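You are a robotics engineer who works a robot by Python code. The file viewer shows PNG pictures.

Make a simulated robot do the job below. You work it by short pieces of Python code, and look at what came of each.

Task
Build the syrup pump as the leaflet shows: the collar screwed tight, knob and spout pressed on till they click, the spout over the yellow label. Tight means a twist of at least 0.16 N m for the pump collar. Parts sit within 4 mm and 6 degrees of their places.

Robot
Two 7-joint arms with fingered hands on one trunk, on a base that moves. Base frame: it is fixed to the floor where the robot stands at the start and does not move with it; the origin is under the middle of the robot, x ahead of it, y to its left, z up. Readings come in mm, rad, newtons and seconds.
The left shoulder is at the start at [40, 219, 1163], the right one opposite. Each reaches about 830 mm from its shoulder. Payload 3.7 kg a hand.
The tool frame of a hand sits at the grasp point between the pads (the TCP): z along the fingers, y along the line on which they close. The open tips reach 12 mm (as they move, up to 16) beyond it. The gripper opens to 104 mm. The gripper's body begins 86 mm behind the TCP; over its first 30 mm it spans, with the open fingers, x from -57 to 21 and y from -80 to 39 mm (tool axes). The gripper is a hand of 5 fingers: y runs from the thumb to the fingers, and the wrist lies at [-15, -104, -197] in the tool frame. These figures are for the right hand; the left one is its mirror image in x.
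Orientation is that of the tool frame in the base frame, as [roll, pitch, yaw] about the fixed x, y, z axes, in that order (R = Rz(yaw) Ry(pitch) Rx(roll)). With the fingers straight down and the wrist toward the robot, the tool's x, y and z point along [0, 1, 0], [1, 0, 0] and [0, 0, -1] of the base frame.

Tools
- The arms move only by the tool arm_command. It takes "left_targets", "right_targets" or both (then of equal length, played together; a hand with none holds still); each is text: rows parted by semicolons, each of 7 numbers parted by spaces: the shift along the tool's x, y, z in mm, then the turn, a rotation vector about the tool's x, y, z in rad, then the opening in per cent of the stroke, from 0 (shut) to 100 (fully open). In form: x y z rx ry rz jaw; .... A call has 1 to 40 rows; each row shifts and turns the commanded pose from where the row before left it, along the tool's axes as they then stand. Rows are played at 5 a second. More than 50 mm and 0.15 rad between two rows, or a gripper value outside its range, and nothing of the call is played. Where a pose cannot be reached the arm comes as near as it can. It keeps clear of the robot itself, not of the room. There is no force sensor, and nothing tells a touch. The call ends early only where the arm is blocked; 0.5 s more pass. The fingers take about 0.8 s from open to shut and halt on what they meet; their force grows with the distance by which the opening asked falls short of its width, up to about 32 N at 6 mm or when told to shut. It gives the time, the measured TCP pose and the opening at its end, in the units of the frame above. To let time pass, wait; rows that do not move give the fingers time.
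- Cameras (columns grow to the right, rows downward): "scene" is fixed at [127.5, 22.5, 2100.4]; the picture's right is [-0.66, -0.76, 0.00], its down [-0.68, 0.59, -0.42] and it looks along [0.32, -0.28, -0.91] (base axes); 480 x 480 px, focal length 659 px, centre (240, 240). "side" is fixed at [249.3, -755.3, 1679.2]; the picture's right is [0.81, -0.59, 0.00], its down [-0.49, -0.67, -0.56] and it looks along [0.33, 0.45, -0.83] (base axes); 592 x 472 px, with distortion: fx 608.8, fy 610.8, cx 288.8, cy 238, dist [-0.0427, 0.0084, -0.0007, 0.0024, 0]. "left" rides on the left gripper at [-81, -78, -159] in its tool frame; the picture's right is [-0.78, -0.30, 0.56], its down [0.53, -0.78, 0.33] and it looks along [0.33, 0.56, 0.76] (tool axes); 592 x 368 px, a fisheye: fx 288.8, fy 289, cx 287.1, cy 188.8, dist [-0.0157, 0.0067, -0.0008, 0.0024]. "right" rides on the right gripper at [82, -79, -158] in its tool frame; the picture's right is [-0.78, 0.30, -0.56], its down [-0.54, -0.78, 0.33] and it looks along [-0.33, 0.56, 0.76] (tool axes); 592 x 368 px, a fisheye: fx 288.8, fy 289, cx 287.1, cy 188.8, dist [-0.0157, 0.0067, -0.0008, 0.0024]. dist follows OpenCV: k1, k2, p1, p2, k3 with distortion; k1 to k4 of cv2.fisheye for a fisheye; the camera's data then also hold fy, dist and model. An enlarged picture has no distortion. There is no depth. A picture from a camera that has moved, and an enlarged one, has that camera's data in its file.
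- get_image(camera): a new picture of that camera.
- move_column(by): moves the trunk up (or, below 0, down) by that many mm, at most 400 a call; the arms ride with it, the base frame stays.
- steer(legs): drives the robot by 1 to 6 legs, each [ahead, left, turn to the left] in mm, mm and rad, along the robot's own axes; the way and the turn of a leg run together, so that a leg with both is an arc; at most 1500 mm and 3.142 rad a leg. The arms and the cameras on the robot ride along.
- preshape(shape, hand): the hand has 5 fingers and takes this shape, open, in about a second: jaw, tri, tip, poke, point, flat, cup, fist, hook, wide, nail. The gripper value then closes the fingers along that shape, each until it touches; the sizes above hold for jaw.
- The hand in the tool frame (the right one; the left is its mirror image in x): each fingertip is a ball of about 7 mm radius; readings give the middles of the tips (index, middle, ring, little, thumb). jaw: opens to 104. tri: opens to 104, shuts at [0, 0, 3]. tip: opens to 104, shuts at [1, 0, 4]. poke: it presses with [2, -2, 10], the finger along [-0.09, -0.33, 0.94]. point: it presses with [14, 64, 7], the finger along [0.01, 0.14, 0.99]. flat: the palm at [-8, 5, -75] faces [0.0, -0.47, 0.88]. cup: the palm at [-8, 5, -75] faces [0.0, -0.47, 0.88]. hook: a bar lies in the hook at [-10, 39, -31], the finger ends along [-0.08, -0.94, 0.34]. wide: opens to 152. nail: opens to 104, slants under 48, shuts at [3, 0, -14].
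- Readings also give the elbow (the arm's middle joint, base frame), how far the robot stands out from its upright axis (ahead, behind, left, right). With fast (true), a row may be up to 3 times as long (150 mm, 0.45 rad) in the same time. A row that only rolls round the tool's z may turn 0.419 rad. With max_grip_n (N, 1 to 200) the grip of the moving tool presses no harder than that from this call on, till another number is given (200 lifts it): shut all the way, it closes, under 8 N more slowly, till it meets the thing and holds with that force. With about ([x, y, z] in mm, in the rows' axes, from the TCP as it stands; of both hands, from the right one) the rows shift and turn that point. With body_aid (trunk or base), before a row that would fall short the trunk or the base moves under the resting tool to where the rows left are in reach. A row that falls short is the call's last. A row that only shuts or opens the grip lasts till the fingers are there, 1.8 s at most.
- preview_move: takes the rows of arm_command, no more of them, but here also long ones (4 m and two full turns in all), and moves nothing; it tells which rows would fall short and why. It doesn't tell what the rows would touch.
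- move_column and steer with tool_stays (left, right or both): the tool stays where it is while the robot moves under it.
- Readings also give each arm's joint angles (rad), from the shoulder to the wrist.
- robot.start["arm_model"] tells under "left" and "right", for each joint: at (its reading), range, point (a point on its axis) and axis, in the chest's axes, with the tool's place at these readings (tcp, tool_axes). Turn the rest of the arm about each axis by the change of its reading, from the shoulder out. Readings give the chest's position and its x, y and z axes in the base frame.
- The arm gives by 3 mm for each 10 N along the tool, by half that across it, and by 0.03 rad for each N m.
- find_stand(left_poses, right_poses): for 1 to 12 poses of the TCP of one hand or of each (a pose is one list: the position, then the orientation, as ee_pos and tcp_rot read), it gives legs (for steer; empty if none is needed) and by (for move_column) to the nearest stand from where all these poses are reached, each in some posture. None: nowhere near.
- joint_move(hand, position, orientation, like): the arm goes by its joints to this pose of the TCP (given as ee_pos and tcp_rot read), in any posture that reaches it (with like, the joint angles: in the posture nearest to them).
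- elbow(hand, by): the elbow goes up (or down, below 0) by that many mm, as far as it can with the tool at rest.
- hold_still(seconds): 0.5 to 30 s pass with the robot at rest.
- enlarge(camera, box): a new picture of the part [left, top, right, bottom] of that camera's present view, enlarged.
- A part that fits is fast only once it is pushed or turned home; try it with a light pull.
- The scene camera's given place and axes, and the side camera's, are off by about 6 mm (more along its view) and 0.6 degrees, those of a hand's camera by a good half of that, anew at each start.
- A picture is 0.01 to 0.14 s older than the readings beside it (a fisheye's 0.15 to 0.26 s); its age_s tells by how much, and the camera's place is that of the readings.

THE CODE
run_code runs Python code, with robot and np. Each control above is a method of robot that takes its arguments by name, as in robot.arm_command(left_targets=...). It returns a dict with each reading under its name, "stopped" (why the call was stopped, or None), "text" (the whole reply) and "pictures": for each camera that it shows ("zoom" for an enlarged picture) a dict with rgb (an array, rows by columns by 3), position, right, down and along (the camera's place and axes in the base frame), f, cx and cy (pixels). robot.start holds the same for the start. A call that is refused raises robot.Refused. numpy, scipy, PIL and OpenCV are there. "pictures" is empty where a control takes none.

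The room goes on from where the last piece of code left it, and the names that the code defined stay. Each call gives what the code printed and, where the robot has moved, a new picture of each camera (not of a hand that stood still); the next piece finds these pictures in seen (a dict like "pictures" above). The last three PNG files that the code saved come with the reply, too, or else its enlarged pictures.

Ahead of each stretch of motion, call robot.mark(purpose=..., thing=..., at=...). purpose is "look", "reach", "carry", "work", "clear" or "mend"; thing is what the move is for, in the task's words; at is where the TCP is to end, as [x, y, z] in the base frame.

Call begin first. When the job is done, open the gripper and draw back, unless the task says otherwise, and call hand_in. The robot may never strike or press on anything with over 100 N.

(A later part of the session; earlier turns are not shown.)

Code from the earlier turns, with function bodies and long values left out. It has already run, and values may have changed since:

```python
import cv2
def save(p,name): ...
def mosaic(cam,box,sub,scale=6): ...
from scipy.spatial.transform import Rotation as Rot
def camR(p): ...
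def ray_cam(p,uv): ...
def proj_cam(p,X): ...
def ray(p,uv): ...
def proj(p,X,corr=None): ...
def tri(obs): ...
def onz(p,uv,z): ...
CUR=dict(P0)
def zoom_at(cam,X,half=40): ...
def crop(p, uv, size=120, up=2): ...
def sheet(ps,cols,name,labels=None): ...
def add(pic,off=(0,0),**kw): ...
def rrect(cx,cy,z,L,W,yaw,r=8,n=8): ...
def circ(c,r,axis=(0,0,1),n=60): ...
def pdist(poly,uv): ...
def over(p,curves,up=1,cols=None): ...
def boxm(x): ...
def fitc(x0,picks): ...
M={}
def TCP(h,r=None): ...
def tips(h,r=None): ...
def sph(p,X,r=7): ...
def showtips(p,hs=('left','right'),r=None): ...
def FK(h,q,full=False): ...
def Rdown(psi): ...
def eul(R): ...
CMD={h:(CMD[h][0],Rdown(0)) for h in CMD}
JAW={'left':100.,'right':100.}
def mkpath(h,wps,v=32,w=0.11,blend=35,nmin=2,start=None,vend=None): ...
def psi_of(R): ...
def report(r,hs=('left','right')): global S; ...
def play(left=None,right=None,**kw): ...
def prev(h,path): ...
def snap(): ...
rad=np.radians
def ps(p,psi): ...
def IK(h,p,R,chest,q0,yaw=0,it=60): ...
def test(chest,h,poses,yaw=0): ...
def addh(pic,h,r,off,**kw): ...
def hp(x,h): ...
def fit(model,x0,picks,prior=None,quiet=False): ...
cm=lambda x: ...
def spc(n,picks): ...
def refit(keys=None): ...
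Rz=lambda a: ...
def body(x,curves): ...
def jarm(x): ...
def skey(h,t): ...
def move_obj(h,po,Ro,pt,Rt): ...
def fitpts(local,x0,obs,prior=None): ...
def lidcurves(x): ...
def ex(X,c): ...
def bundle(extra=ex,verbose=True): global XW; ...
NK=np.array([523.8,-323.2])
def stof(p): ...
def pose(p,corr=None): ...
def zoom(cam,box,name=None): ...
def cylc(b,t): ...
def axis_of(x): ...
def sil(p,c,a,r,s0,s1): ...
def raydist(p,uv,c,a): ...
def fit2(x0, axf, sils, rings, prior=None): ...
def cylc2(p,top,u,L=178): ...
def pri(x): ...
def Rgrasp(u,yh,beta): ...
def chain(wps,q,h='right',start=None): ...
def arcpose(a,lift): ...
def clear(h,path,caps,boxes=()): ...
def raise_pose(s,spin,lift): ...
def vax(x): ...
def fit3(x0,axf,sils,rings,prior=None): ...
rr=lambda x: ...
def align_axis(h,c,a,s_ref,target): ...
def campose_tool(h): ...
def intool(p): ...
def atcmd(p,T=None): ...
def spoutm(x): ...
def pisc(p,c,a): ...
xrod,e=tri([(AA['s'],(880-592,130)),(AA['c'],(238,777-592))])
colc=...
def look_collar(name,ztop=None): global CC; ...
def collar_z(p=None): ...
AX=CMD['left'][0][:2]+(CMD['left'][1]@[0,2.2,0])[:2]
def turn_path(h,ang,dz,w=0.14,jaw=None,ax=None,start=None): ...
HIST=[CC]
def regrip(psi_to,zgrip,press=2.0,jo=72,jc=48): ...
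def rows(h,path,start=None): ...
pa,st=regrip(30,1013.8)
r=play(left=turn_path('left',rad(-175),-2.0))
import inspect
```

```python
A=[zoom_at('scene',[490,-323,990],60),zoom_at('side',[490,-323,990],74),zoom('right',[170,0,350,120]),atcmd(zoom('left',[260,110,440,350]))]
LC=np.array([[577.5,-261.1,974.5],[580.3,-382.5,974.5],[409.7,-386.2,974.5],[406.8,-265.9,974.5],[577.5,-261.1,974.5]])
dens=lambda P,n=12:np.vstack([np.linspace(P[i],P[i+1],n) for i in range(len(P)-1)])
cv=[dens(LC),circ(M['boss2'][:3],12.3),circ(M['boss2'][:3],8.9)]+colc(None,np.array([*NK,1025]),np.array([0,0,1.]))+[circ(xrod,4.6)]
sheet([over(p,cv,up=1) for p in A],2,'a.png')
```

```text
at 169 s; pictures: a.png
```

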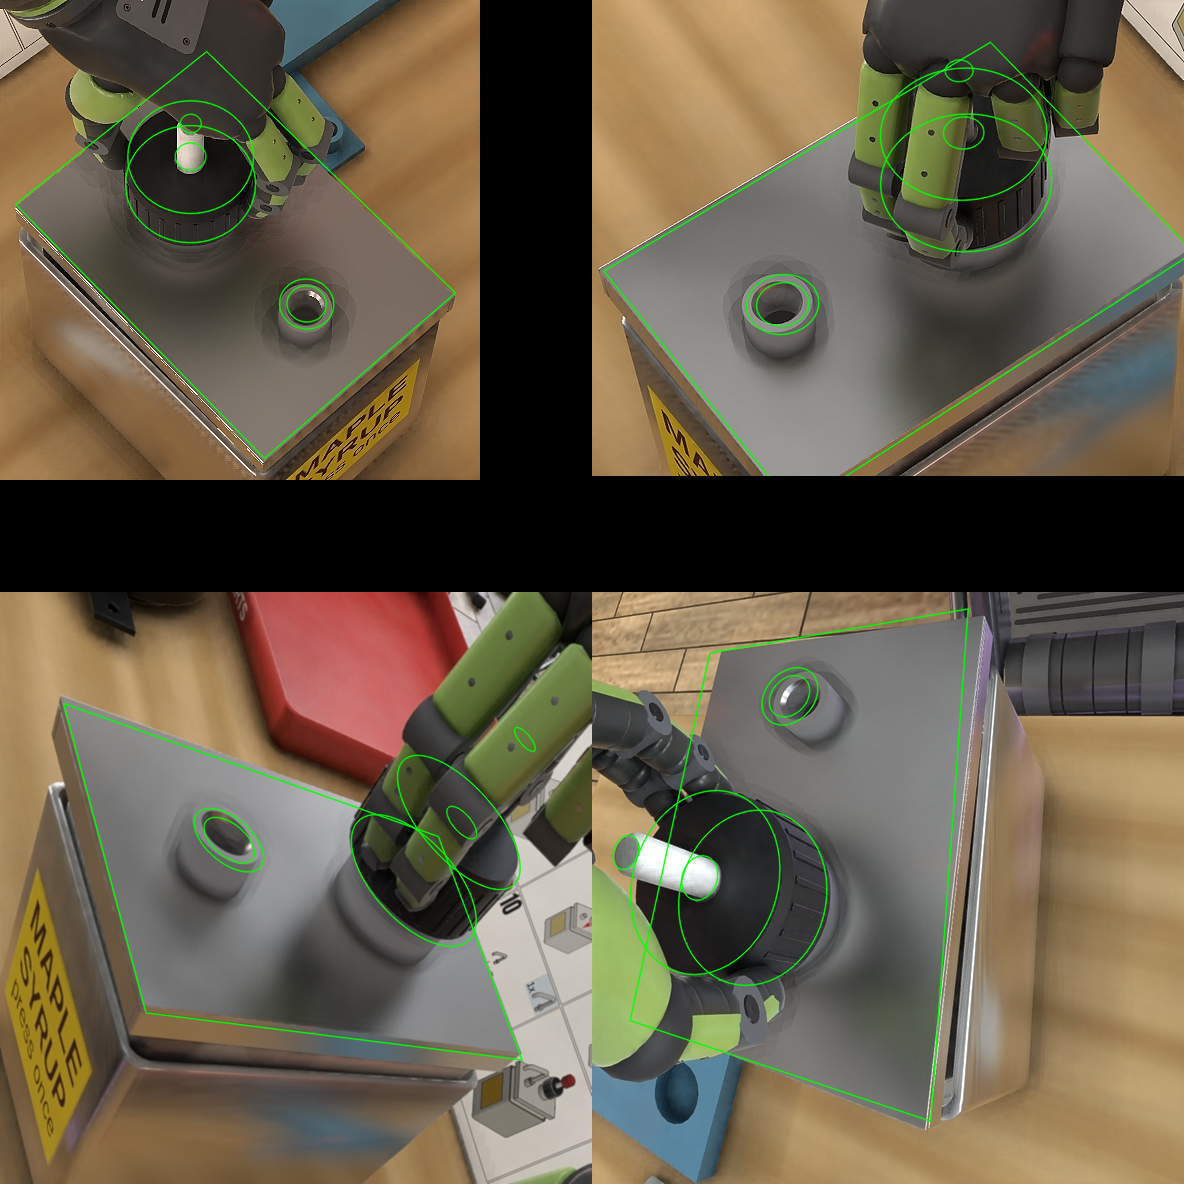

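```python
def patchshift(a,b,uv,h=22):
    g=lambda p:cv2.GaussianBlur(p['rgb'].astype(np.float32).mean(2),(0,0),1.0)
    A_,B_=g(a),g(b); u,v=int(uv[0]),int(uv[1]); T=A_[v-h:v+h,u-h:u+h]; s=30
    W=B_[max(v-h-s,0):v+h+s,max(u-h-s,0):u+h+s]; r=cv2.matchTemplate(W,T,cv2.TM_CCOEFF_NORMED); _,mx,_,l=cv2.minMaxLoc(r)
    return (l[0]+max(u-h-s,0)-(u-h),l[1]+max(v-h-s,0)-(v-h),round(mx,2))
RB=[150,0,350,170]
def rview(): return zoom('right',RB)
R0v=rview()
pts={'boss':M['boss2'][:3],'lidNR':[409.7,-386.2,972],'houNR':[409,-387,815]}
def chk(a,b): return {k:patchshift(a,b,proj(a,np.array(X,float))) for k,X in pts.items()}
print({k:proj(R0v,np.array(X,float)) for k,X in pts.items()},R0v['rgb'].shape)
sheet([over(R0v,[np.array(X,float) for X in pts.values()])],1,'a.png')
pa,st=regrip(30,1012.0)
print(prev('left',pa))
```

```text
{'boss': array([273.3, 202.6]), 'lidNR': array([197.3, 358.9]), 'houNR': array([103. , 543.4])} (592, 592, 3)
every row is in reach
left fingertips at the last pose, as now bent (base frame): [[555.0, -313.0, 1008.0], [546.0, -298.0, 1008.0], [505.0, -303.0, 1078.0], [498.0, -293.0, 1082.0], [492.0, -340.0, 1009.0]]
at 169 s; pictures: scene, side, a.png
```

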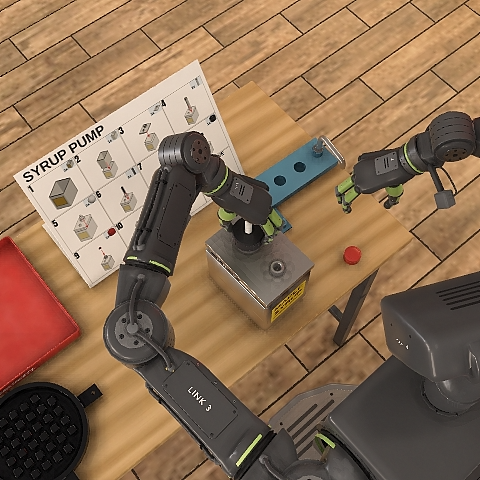

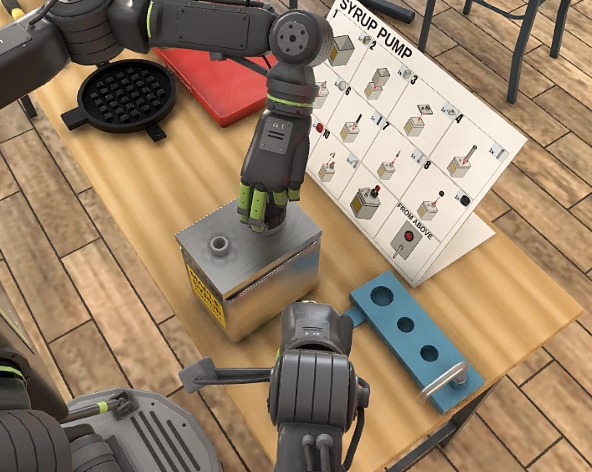

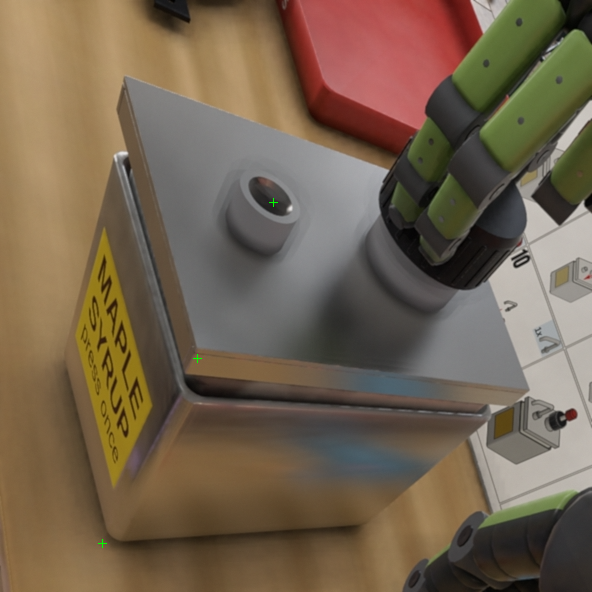

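```python
PT={'boss':(268,205),'lidNR':(190,365),'label':(118,395),'houbot':(115,530)}
def chk(a,b): return {k:patchshift(a,b,uv) for k,uv in PT.items()}
def gapview(): return zoom('right',[265,0,355,85])
GV=[gapview()]; LV=[]
robot.mark(purpose='work',thing='pump collar',at=[523.4,-322.9,1011])
pa,st=regrip(30,1012.0)
play(left=pa,max_grip_n=12)
LV.append(zoom('left',[215,165,375,325])); GV.append(gapview()); R1v=rview(); print(chk(R0v,R1v))
for k in range(3):
    play(left=turn_path('left',rad(-175/3),-0.5,w=0.145))
    b=rview(); c=chk(R1v,b); print(c); LV.append(zoom('left',[215,165,375,325])); GV.append(gapview())
    if max(abs(c['label'][0]),abs(c['label'][1]))>4 or max(abs(c['boss'][0]),abs(c['boss'][1]))>12: print('follows'); break
sheet(LV,2,'a.png'); sheet(GV,3,'b.png')
```

```text
left t=173.4 p=[ 522.6 -322.1 1013.1] psi=29.9 err=[1.1 1.9 2.1] rerr(deg)=[-0.07, 0.13, -0.08] grip=52.0 q=[2.06, 0.03, -1.89, 1.77, 1.47, -1.57, 2.2] elbow=[407.8, -82.7, 1308.2]
{'boss': (-2, 0, 0.99), 'lidNR': (-2, 0, 0.99), 'label': (-2, 0, 0.97), 'houbot': (-1, 1, 0.99)}
left t=175.6 p=[ 521.  -321.2 1012.7] psi=-28.1 err=[-0.5  0.7  2.2] rerr(deg)=[0.37, -0.16, 0.21] grip=52.1 q=[2.02, 0.36, -1.89, 1.99, 1.25, -1.01, 1.29] elbow=[395.3, 22.3, 1289.3]
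{'boss': (0, 1, 0.99), 'lidNR': (0, 0, 0.98), 'label': (1, 0, 0.95), 'houbot': (0, 0, 1.0)}
left t=177.9 p=[ 523.1 -320.1 1011.5] psi=-86.8 err=[-0.2  0.6  1.5] rerr(deg)=[-0.09, -0.01, -0.12] grip=52.2 q=[1.75, 0.47, -1.66, 1.69, 1.96, -0.93, -0.39] elbow=[410.3, 54.9, 1217.4]
{'boss': (2, 1, 0.99), 'lidNR': (1, 0, 0.98), 'label': (1, 0, 0.99), 'houbot': (1, 0, 1.0)}
left t=180.0 p=[ 522.9 -320.9 1011.4] psi=-145.1 err=[-2.3  0.7  1.9] rerr(deg)=[-0.12, 0.38, -0.06] grip=52.0 q=[1.62, 0.16, -1.5, 1.13, 2.24, -1.64, -1.51] elbow=[440.5, -42.6, 1181.5]
{'boss': (2, 1, 0.99), 'lidNR': (0, 0, 0.98), 'label': (0, 1, 0.97), 'houbot': (0, 0, 1.0)}
at 180 s; pictures: scene, side, a.png, b.png
```

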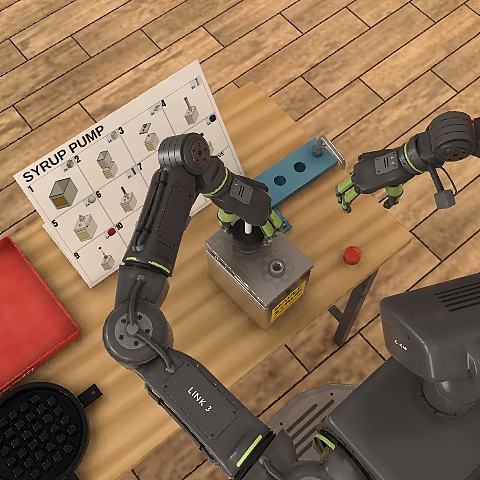

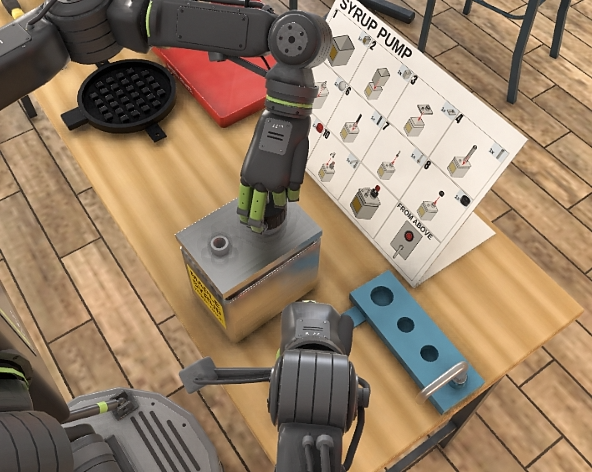

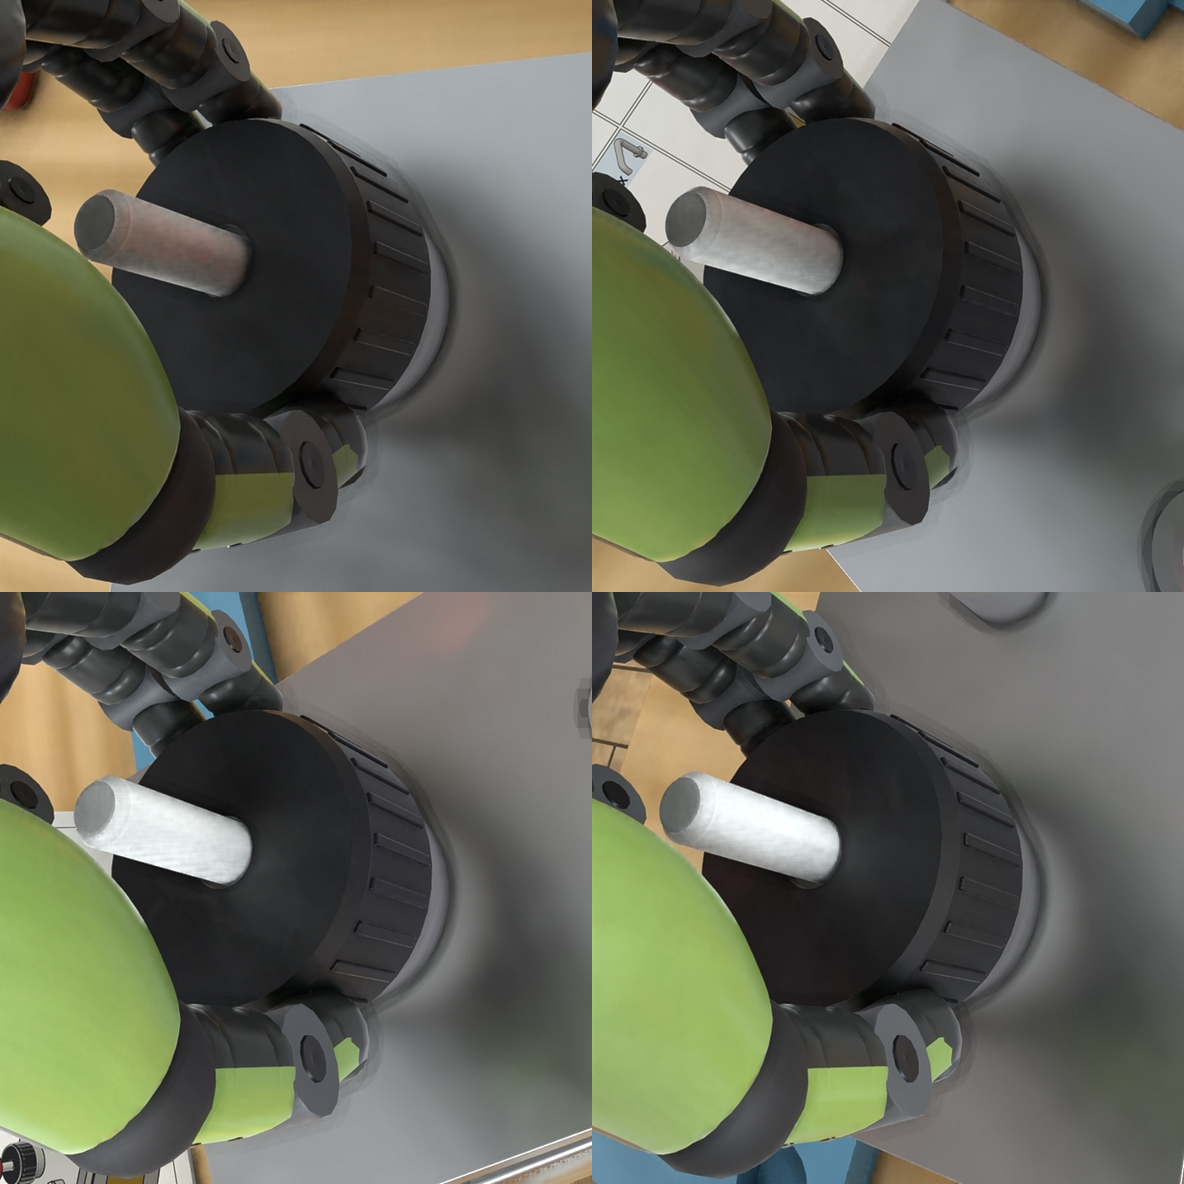

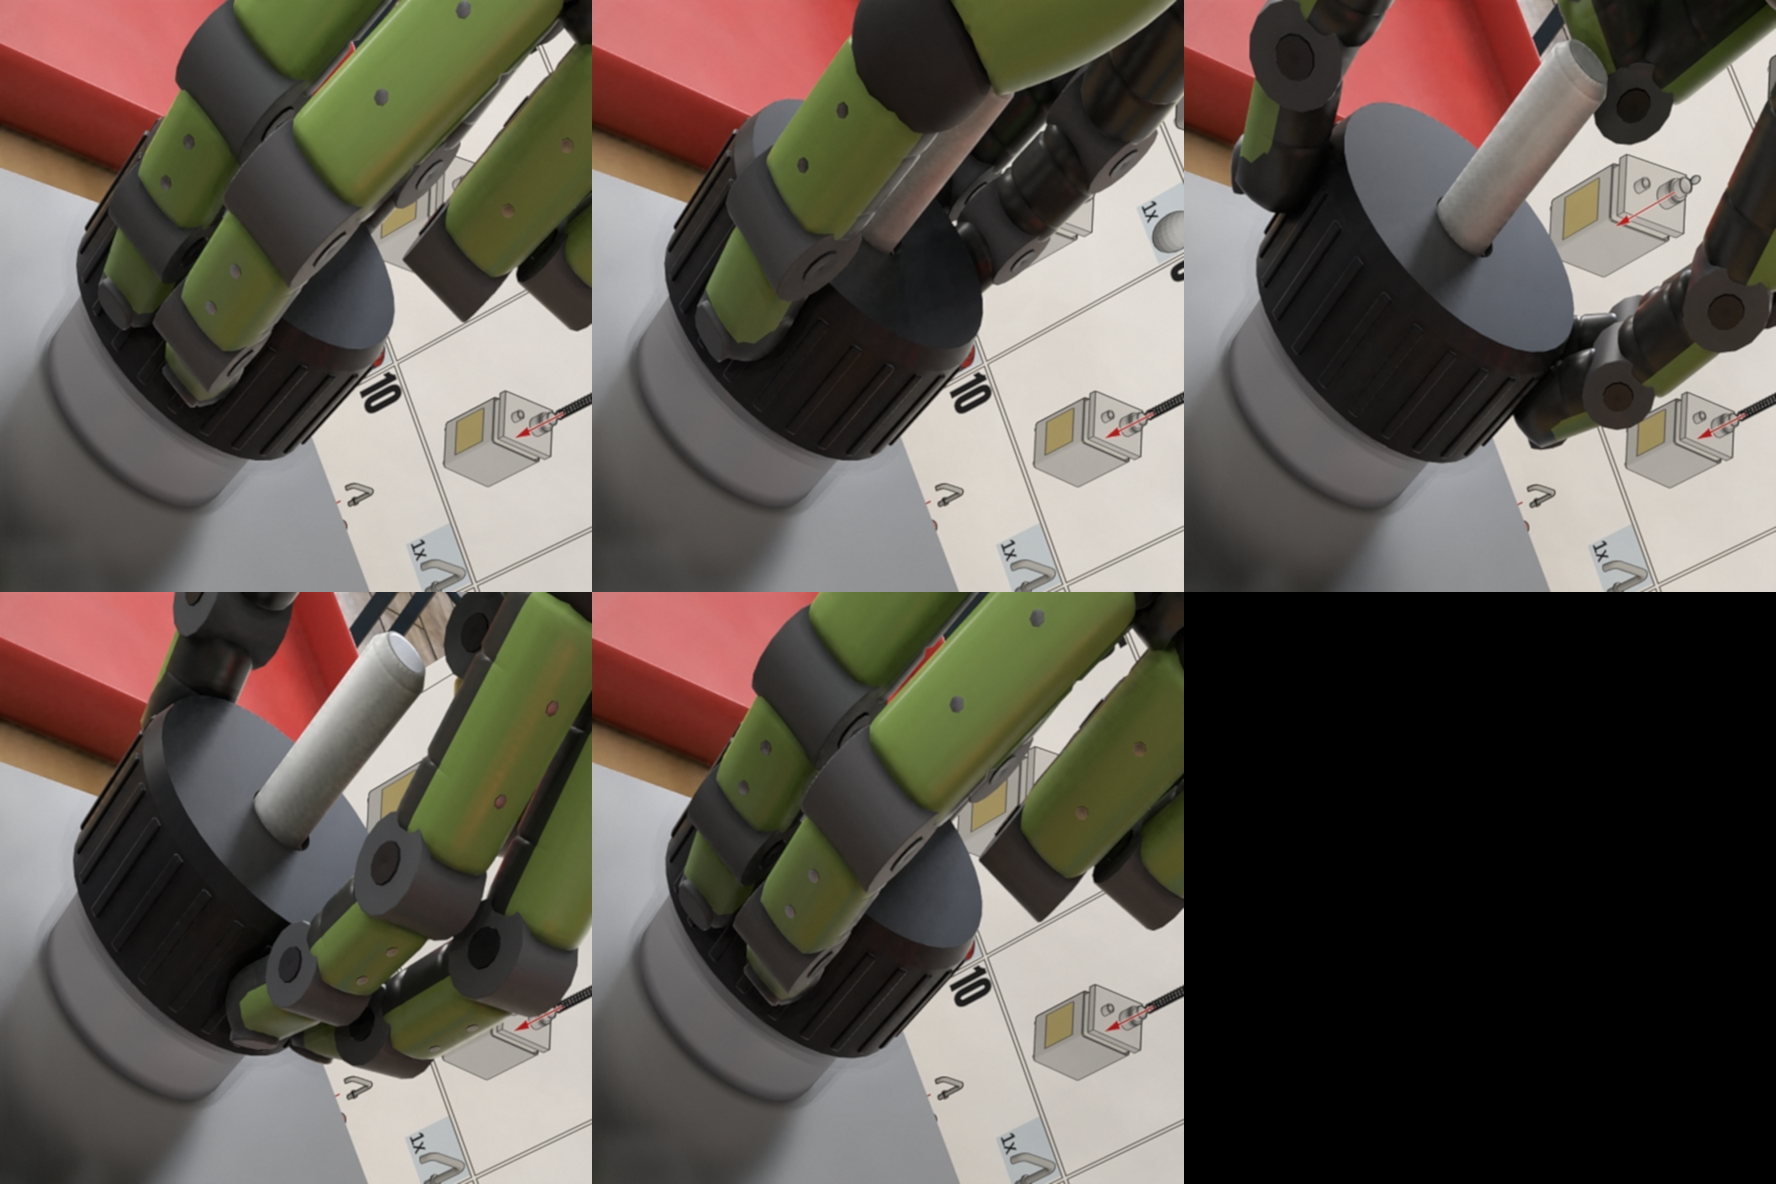

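```python
def prof(p,a=(118,478),b=(165,408),w=8):
    g=cv2.GaussianBlur(p['rgb'].astype(np.float32).mean(2),(0,0),0.8); a=np.array(a,float);b=np.array(b,float); L=np.linalg.norm(b-a); d=(b-a)/L; n=np.array([-d[1],d[0]])
    s=np.arange(0,L,0.25); v=np.mean([cv2.remap(g,(a[0]+s*d[0]+k*n[0]).astype(np.float32)[None],(a[1]+s*d[1]+k*n[1]).astype(np.float32)[None],cv2.INTER_LINEAR)[0] for k in range(-w,w+1,2)],0)
    return s,v
def gap(p):
    out=[]
    for a,b in [((160,518),(222,430)),((100,485),(155,408)),((48,418),(108,355))]:
        s,v=prof(p,a,b,4); i0=np.argmin(v[:160]); d=np.gradient(v); i1=i0+60+np.argmin(d[i0+60:]); out.append((s[i0],s[i1],s[i1]-s[i0]))
    return out
for p in [h['r'] for h in HIST]+GV: print(gap(p))
```

```text
[(np.float64(11.0), np.float64(88.75), np.float64(77.75)), (np.float64(15.25), np.float64(87.75), np.float64(72.5)), (np.float64(18.25), np.float64(85.5), np.float64(67.25))]
[(np.float64(8.25), np.float64(84.75), np.float64(76.5)), (np.float64(12.25), np.float64(94.5), np.float64(82.25)), (np.float64(15.0), np.float64(86.75), np.float64(71.75))]
[(np.float64(16.75), np.float64(88.5), np.float64(71.75)), (np.float64(17.25), np.float64(94.5), np.float64(77.25)), (np.float64(16.0), np.float64(86.75), np.float64(70.75))]
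[(np.float64(16.75), np.float64(88.5), np.float64(71.75)), (np.float64(17.25), np.float64(94.5), np.float64(77.25)), (np.float64(16.0), np.float64(86.75), np.float64(70.75))]
[(np.float64(15.0), np.float64(86.25), np.float64(71.25)), (np.float64(14.75), np.float64(92.75), np.float64(78.0)), (np.float64(12.75), np.float64(85.5), np.float64(72.75))]
[(np.float64(14.25), np.float64(83.75), np.float64(69.5)), (np.float64(14.0), np.float64(90.75), np.float64(76.75)), (np.float64(12.25), np.float64(83.25), np.float64(71.0))]
[(np.float64(14.75), np.float64(83.75), np.float64(69.0)), (np.float64(15.0), np.float64(90.75), np.float64(75.75)), (np.float64(14.0), np.float64(83.5), np.float64(69.5))]
[(np.float64(14.25), np.float64(81.5), np.float64(67.25)), (np.float64(15.25), np.float64(88.5), np.float64(73.25)), (np.float64(14.75), np.float64(82.5), np.float64(67.75))]
at 180 s; pictures: none, as the robot has not moved
```

```python
def stroke(zg,nseg=3,dz=-1.2,tot=175,F=12):
    global GV,LV
    GV=[gapview()]; LV=[]; Ra=rview()
    pa,st=regrip(30,zg)
    for k in range(nseg):
        if k==0: play(left=pa+turn_path('left',rad(-tot/nseg),dz/nseg,w=0.145,start=st,jaw=48),max_grip_n=F)
        else: play(left=turn_path('left',rad(-tot/nseg),dz/nseg,w=0.145))
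        b=rview(); c=chk(Ra,b); LV.append(zoom('left',[215,165,375,325])); GV.append(gapview()); print(c,[float(g[2]) for g in gap(GV[-1])])
        if max(abs(c['label'][0]),abs(c['label'][1]))>5 or max(abs(c['boss'][0]),abs(c['boss'][1]))>12: print('follows'); break
    sheet(LV+[b],2,'a.png'); sheet(GV,2,'b.png')
robot.mark(purpose='work',thing='pump collar',at=[523.4,-322.9,1009])
stroke(1010.8)
```

```text
left t=186.7 p=[ 522.6 -320.8 1011. ] psi=-28.5 err=[1.1 1.1 1.6] rerr(deg)=[-0.01, 0.11, -0.13] grip=51.8 q=[2.06, 0.35, -1.94, 1.99, 1.27, -0.96, 1.3] elbow=[390.9, 23.0, 1297.7]
{'boss': (-1, 0, 0.99), 'lidNR': (0, 0, 0.97), 'label': (0, 0, 0.99), 'houbot': (0, 0, 1.0)} [65.75, 72.0, 66.75]
left t=188.7 p=[ 523.2 -320.8 1010.4] psi=-86.4 err=[-0.1 -0.1  1.4] rerr(deg)=[-0.38, 0.03, 0.22] grip=51.8 q=[1.78, 0.47, -1.7, 1.7, 1.99, -0.9, -0.39] elbow=[405.9, 52.2, 1221.7]
{'boss': (-2, -1, 0.99), 'lidNR': (0, 0, 0.97), 'label': (0, -1, 0.98), 'houbot': (0, 0, 1.0)} [64.25, 70.5, 65.0]
left t=190.8 p=[ 523.7 -321.1 1009.4] psi=-145.1 err=[-1.5  0.5  0.8] rerr(deg)=[-0.16, 0.42, -0.12] grip=52.1 q=[1.63, 0.16, -1.52, 1.14, 2.25, -1.63, -1.51] elbow=[436.9, -42.0, 1181.6]
{'boss': (-3, -2, 1.0), 'lidNR': (-1, -1, 0.98), 'label': (0, 0, 0.98), 'houbot': (0, 0, 1.0)} [62.25, 69.0, 64.5]
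at 191 s; pictures: scene, side, a.png, b.png
```

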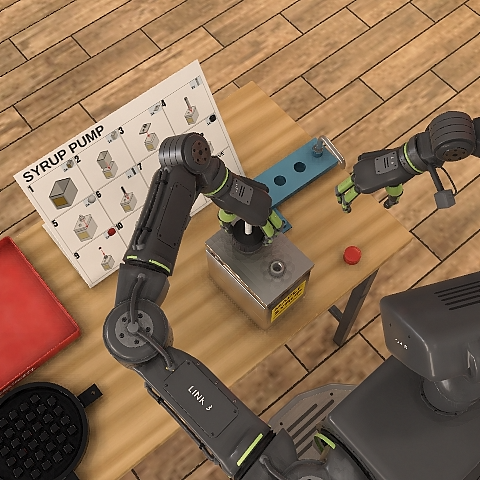

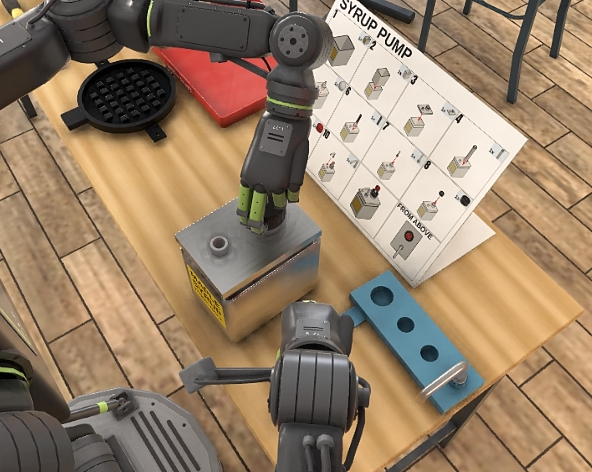

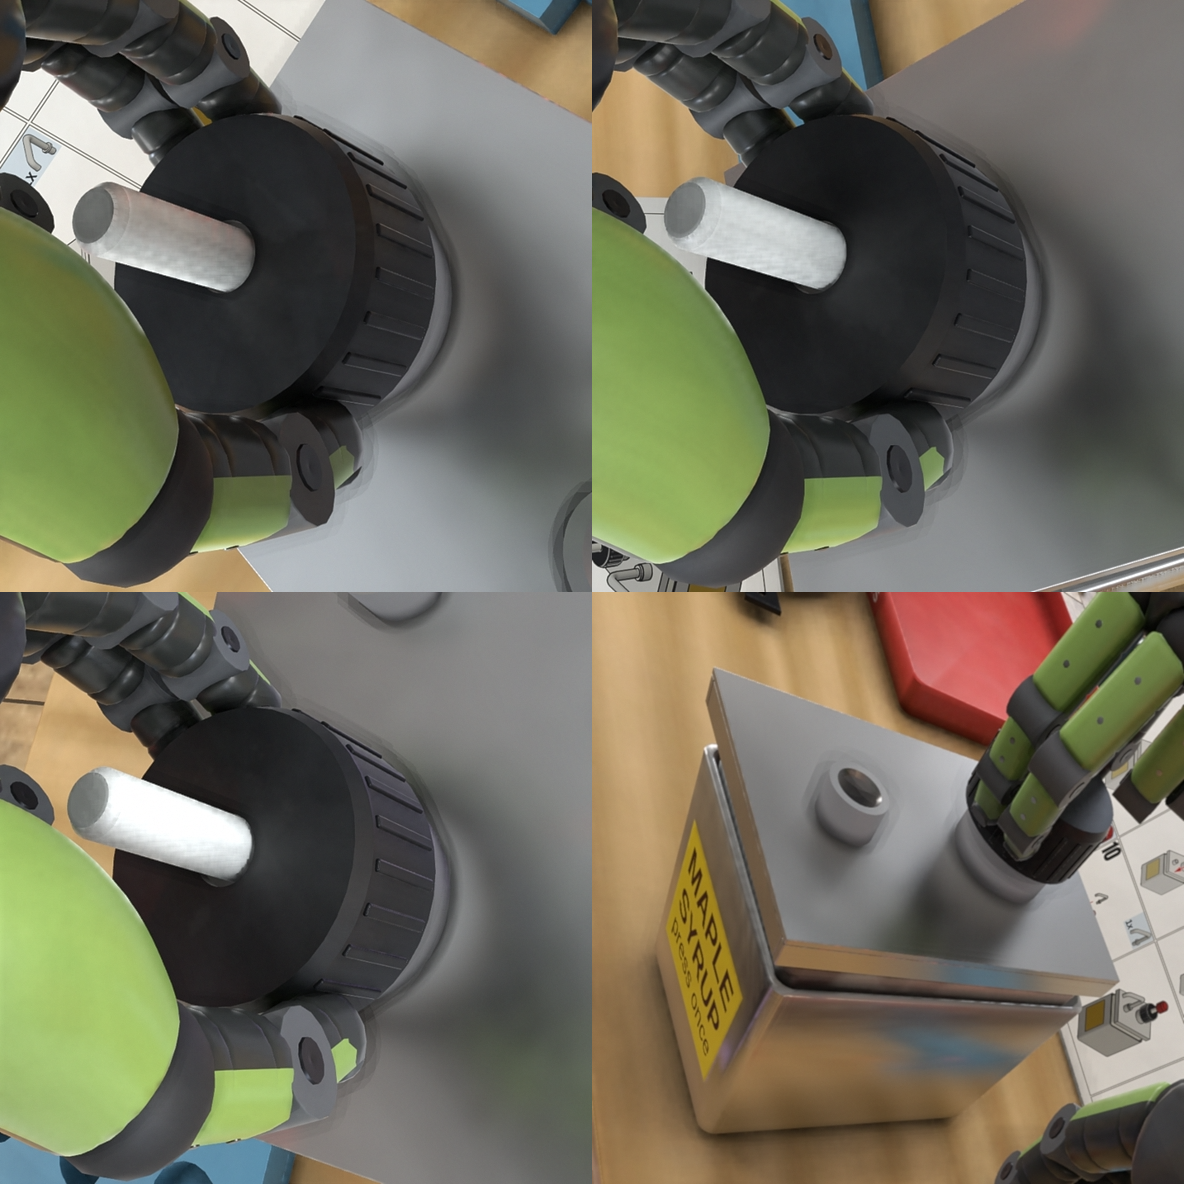

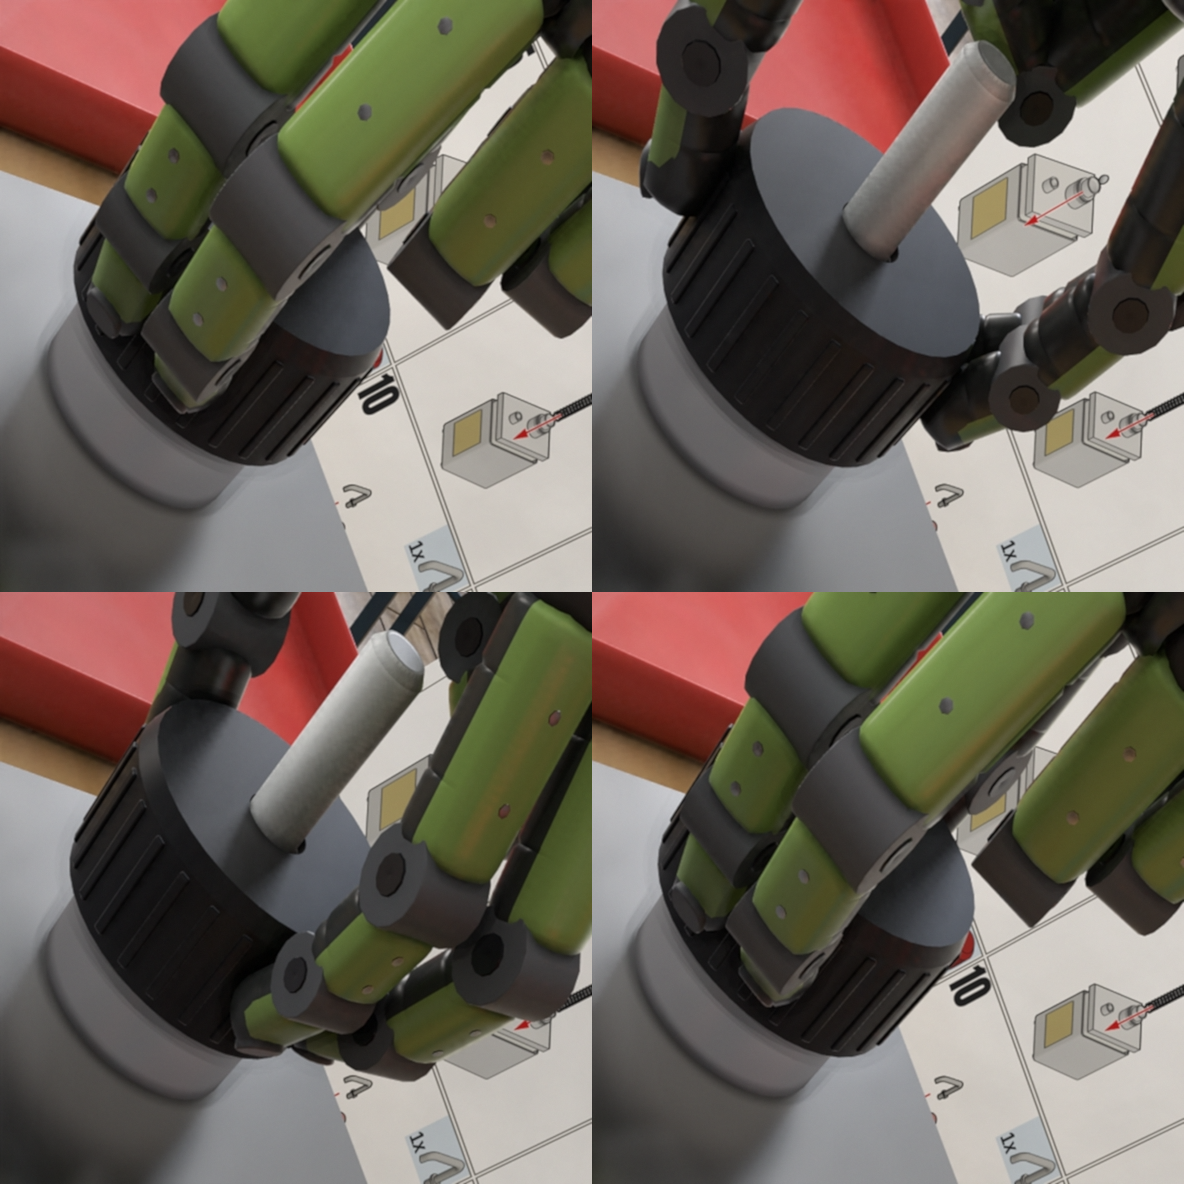

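```python
robot.mark(purpose='work',thing='pump collar',at=[523.4,-322.9,1008])
stroke(1009.5,dz=-1.3)
```

```text
left t=198.1 p=[ 521.  -321.1 1008.3] psi=-28.2 err=[-0.5  0.8  0.2] rerr(deg)=[-0.25, 0.03, 0.1] grip=52.1 q=[2.09, 0.34, -1.99, 2.0, 1.27, -0.91, 1.34] elbow=[390.2, 16.3, 1307.9]
{'boss': (0, 0, 0.99), 'lidNR': (0, 1, 0.98), 'label': (0, 0, 1.0), 'houbot': (0, 0, 1.0)} [60.5, 67.25, 62.75]
left t=200.3 p=[ 522.9 -317.6 1008.9] psi=-86.6 err=[-0.4  3.1  1.3] rerr(deg)=[-0.1, 0.17, 0.1] grip=51.7 q=[1.8, 0.47, -1.74, 1.69, 2.01, -0.87, -0.41] elbow=[403.7, 53.7, 1229.3]
{'boss': (1, 0, 1.0), 'lidNR': (1, 0, 0.99), 'label': (1, 0, 0.99), 'houbot': (1, 0, 1.0)} [60.25, 66.0, 61.5]
left t=202.4 p=[ 524.2 -320.1 1007.5] psi=-144.9 err=[-1.   1.5  0.3] rerr(deg)=[-0.12, 0.38, 0.05] grip=51.7 q=[1.64, 0.16, -1.54, 1.14, 2.26, -1.61, -1.52] elbow=[433.8, -39.7, 1187.5]
{'boss': (1, 0, 1.0), 'lidNR': (1, 0, 0.99), 'label': (1, 0, 1.0), 'houbot': (1, 0, 1.0)} [58.25, 64.25, 59.5]
at 202 s; pictures: scene, side, a.png, b.png
```

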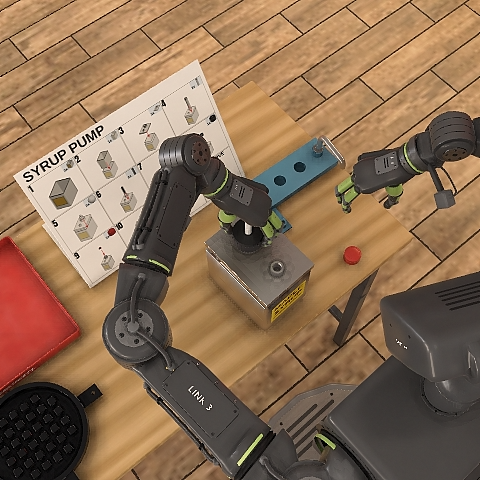

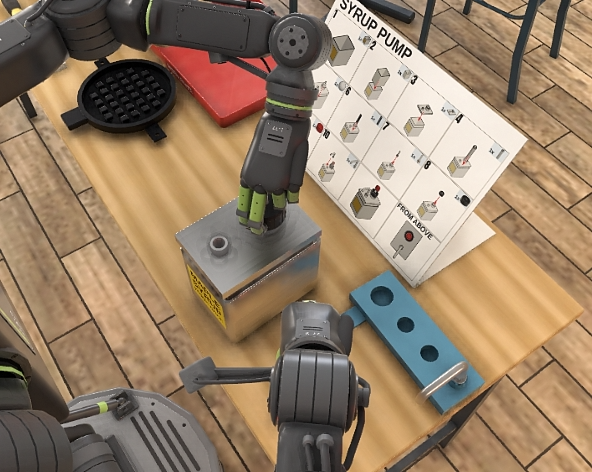

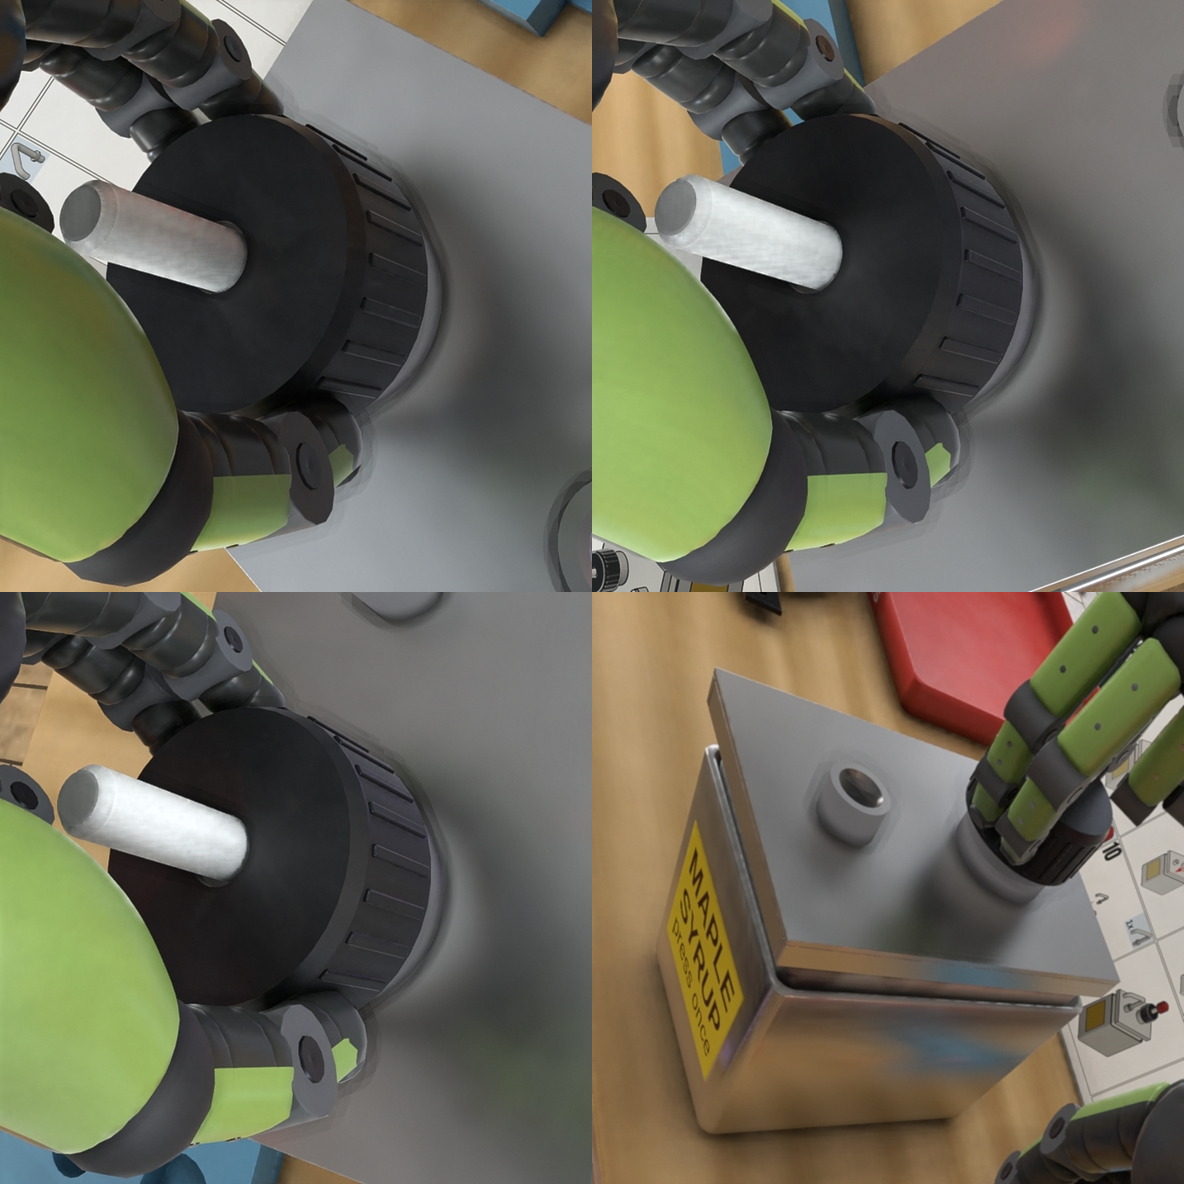

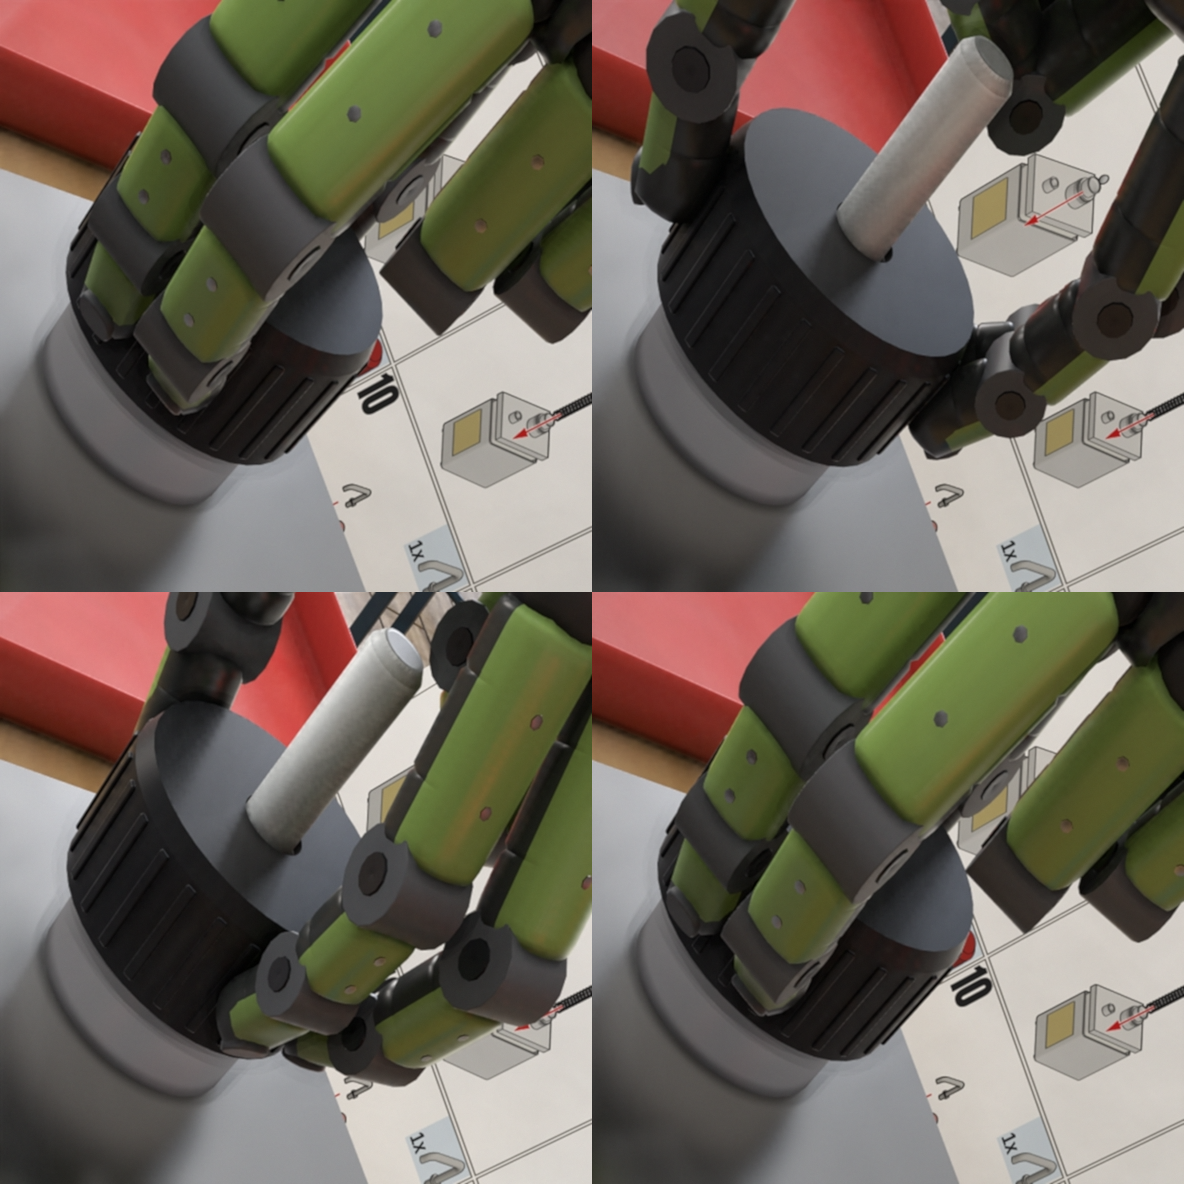

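```python
a_=np.radians(-115); P1=np.array([NK[0]+30*np.cos(a_),NK[1]+30*np.sin(a_),995]); print('px/mm',np.linalg.norm(proj(GV[-1],P1+[0,0,1])-proj(GV[-1],P1)),proj(GV[-1],P1))
def stroke2(zg,nseg=5,dz=-1.4,tot=175,F=12):
    global GV,LV
    GV=[gapview()]; LV=[]; Ra=rview(); g0=np.mean([g[2] for g in gap(GV[0])])
    pa,st=regrip(30,zg)
    for k in range(nseg):
        if k==0: play(left=pa+turn_path('left',rad(-tot/nseg),dz/nseg,w=0.145,start=st,jaw=48),max_grip_n=F)
        else: play(left=turn_path('left',rad(-tot/nseg),dz/nseg,w=0.145))
        b=rview(); c=chk(Ra,b); LV.append(zoom('left',[215,165,375,325])); GV.append(gapview()); print(c,[float(g[2]) for g in gap(GV[-1])])
        if max(abs(c['label'][0]),abs(c['label'][1]))>4 or max(abs(c['boss'][0]),abs(c['boss'][1]))>7 or c['boss'][2]<.9: print('follows'); break
        if abs(np.degrees(Rot.from_matrix(TCP('left')[1]@CMD['left'][1].T).as_rotvec()[2]))>0.6: print('torque'); break
    sheet(LV+[b],3,'a.png'); sheet(GV,3,'b.png')
```

```text
px/mm 4.5435953885766365 [185.8 451.4]
at 202 s; pictures: none, as the robot has not moved
```

```python
robot.mark(purpose='work',thing='pump collar',at=[523.4,-322.9,1007])
stroke2(1009.0,nseg=4,dz=-1.1)
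```

```text
left t=208.5 p=[ 521.1 -321.4 1006.7] psi=-13.7 err=[-0.2  1.  -1. ] rerr(deg)=[0.19, -0.2, 0.07] grip=51.6 q=[2.12, 0.25, -1.99, 1.99, 1.25, -1.07, 1.63] elbow=[395.9, -10.6, 1317.9]
{'boss': (-1, 0, 0.99), 'lidNR': (-1, 0, 0.99), 'label': (-1, 0, 0.98), 'houbot': (-1, 0, 1.0)} [56.75, 63.25, 58.75]
left t=210.3 p=[ 519.3 -319.5 1006.1] psi=-57.2 err=[-2.9  1.5 -1.4] rerr(deg)=[-0.04, 0.11, 0.33] grip=51.6 q=[2.01, 0.44, -1.96, 1.91, 1.58, -0.68, 0.52] elbow=[389.4, 47.0, 1283.3]
{'boss': (-1, -1, 0.99), 'lidNR': (-1, 0, 0.98), 'label': (-1, 0, 0.99), 'houbot': (-1, 0, 1.0)} [55.25, 62.0, 58.0]
left t=212.1 p=[ 522.4 -318.7 1007.3] psi=-101.1 err=[-1.4  2.   0.1] rerr(deg)=[-0.06, 0.48, 0.19] grip=51.5 q=[1.73, 0.42, -1.66, 1.57, 2.15, -1.04, -0.75] elbow=[413.3, 38.2, 1208.4]
{'boss': (-1, -1, 0.99), 'lidNR': (-1, -1, 0.98), 'label': (-1, 0, 0.99), 'houbot': (-1, 0, 0.99)} [54.0, 61.0, 57.25]
left t=214.0 p=[ 524.  -320.  1006.9] psi=-144.7 err=[-1.2  1.6 -0. ] rerr(deg)=[0.07, 0.01, 0.28] grip=51.4 q=[1.64, 0.17, -1.56, 1.14, 2.27, -1.6, -1.52] elbow=[435.6, -37.8, 1186.1]
{'boss': (3, 1, 0.99), 'lidNR': (-2, 0, 0.88), 'label': (-2, 0, 0.97), 'houbot': (-2, 0, 0.99)} [54.5, 60.0, 54.75]
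at 214 s; pictures: scene, side, a.png, b.png
```

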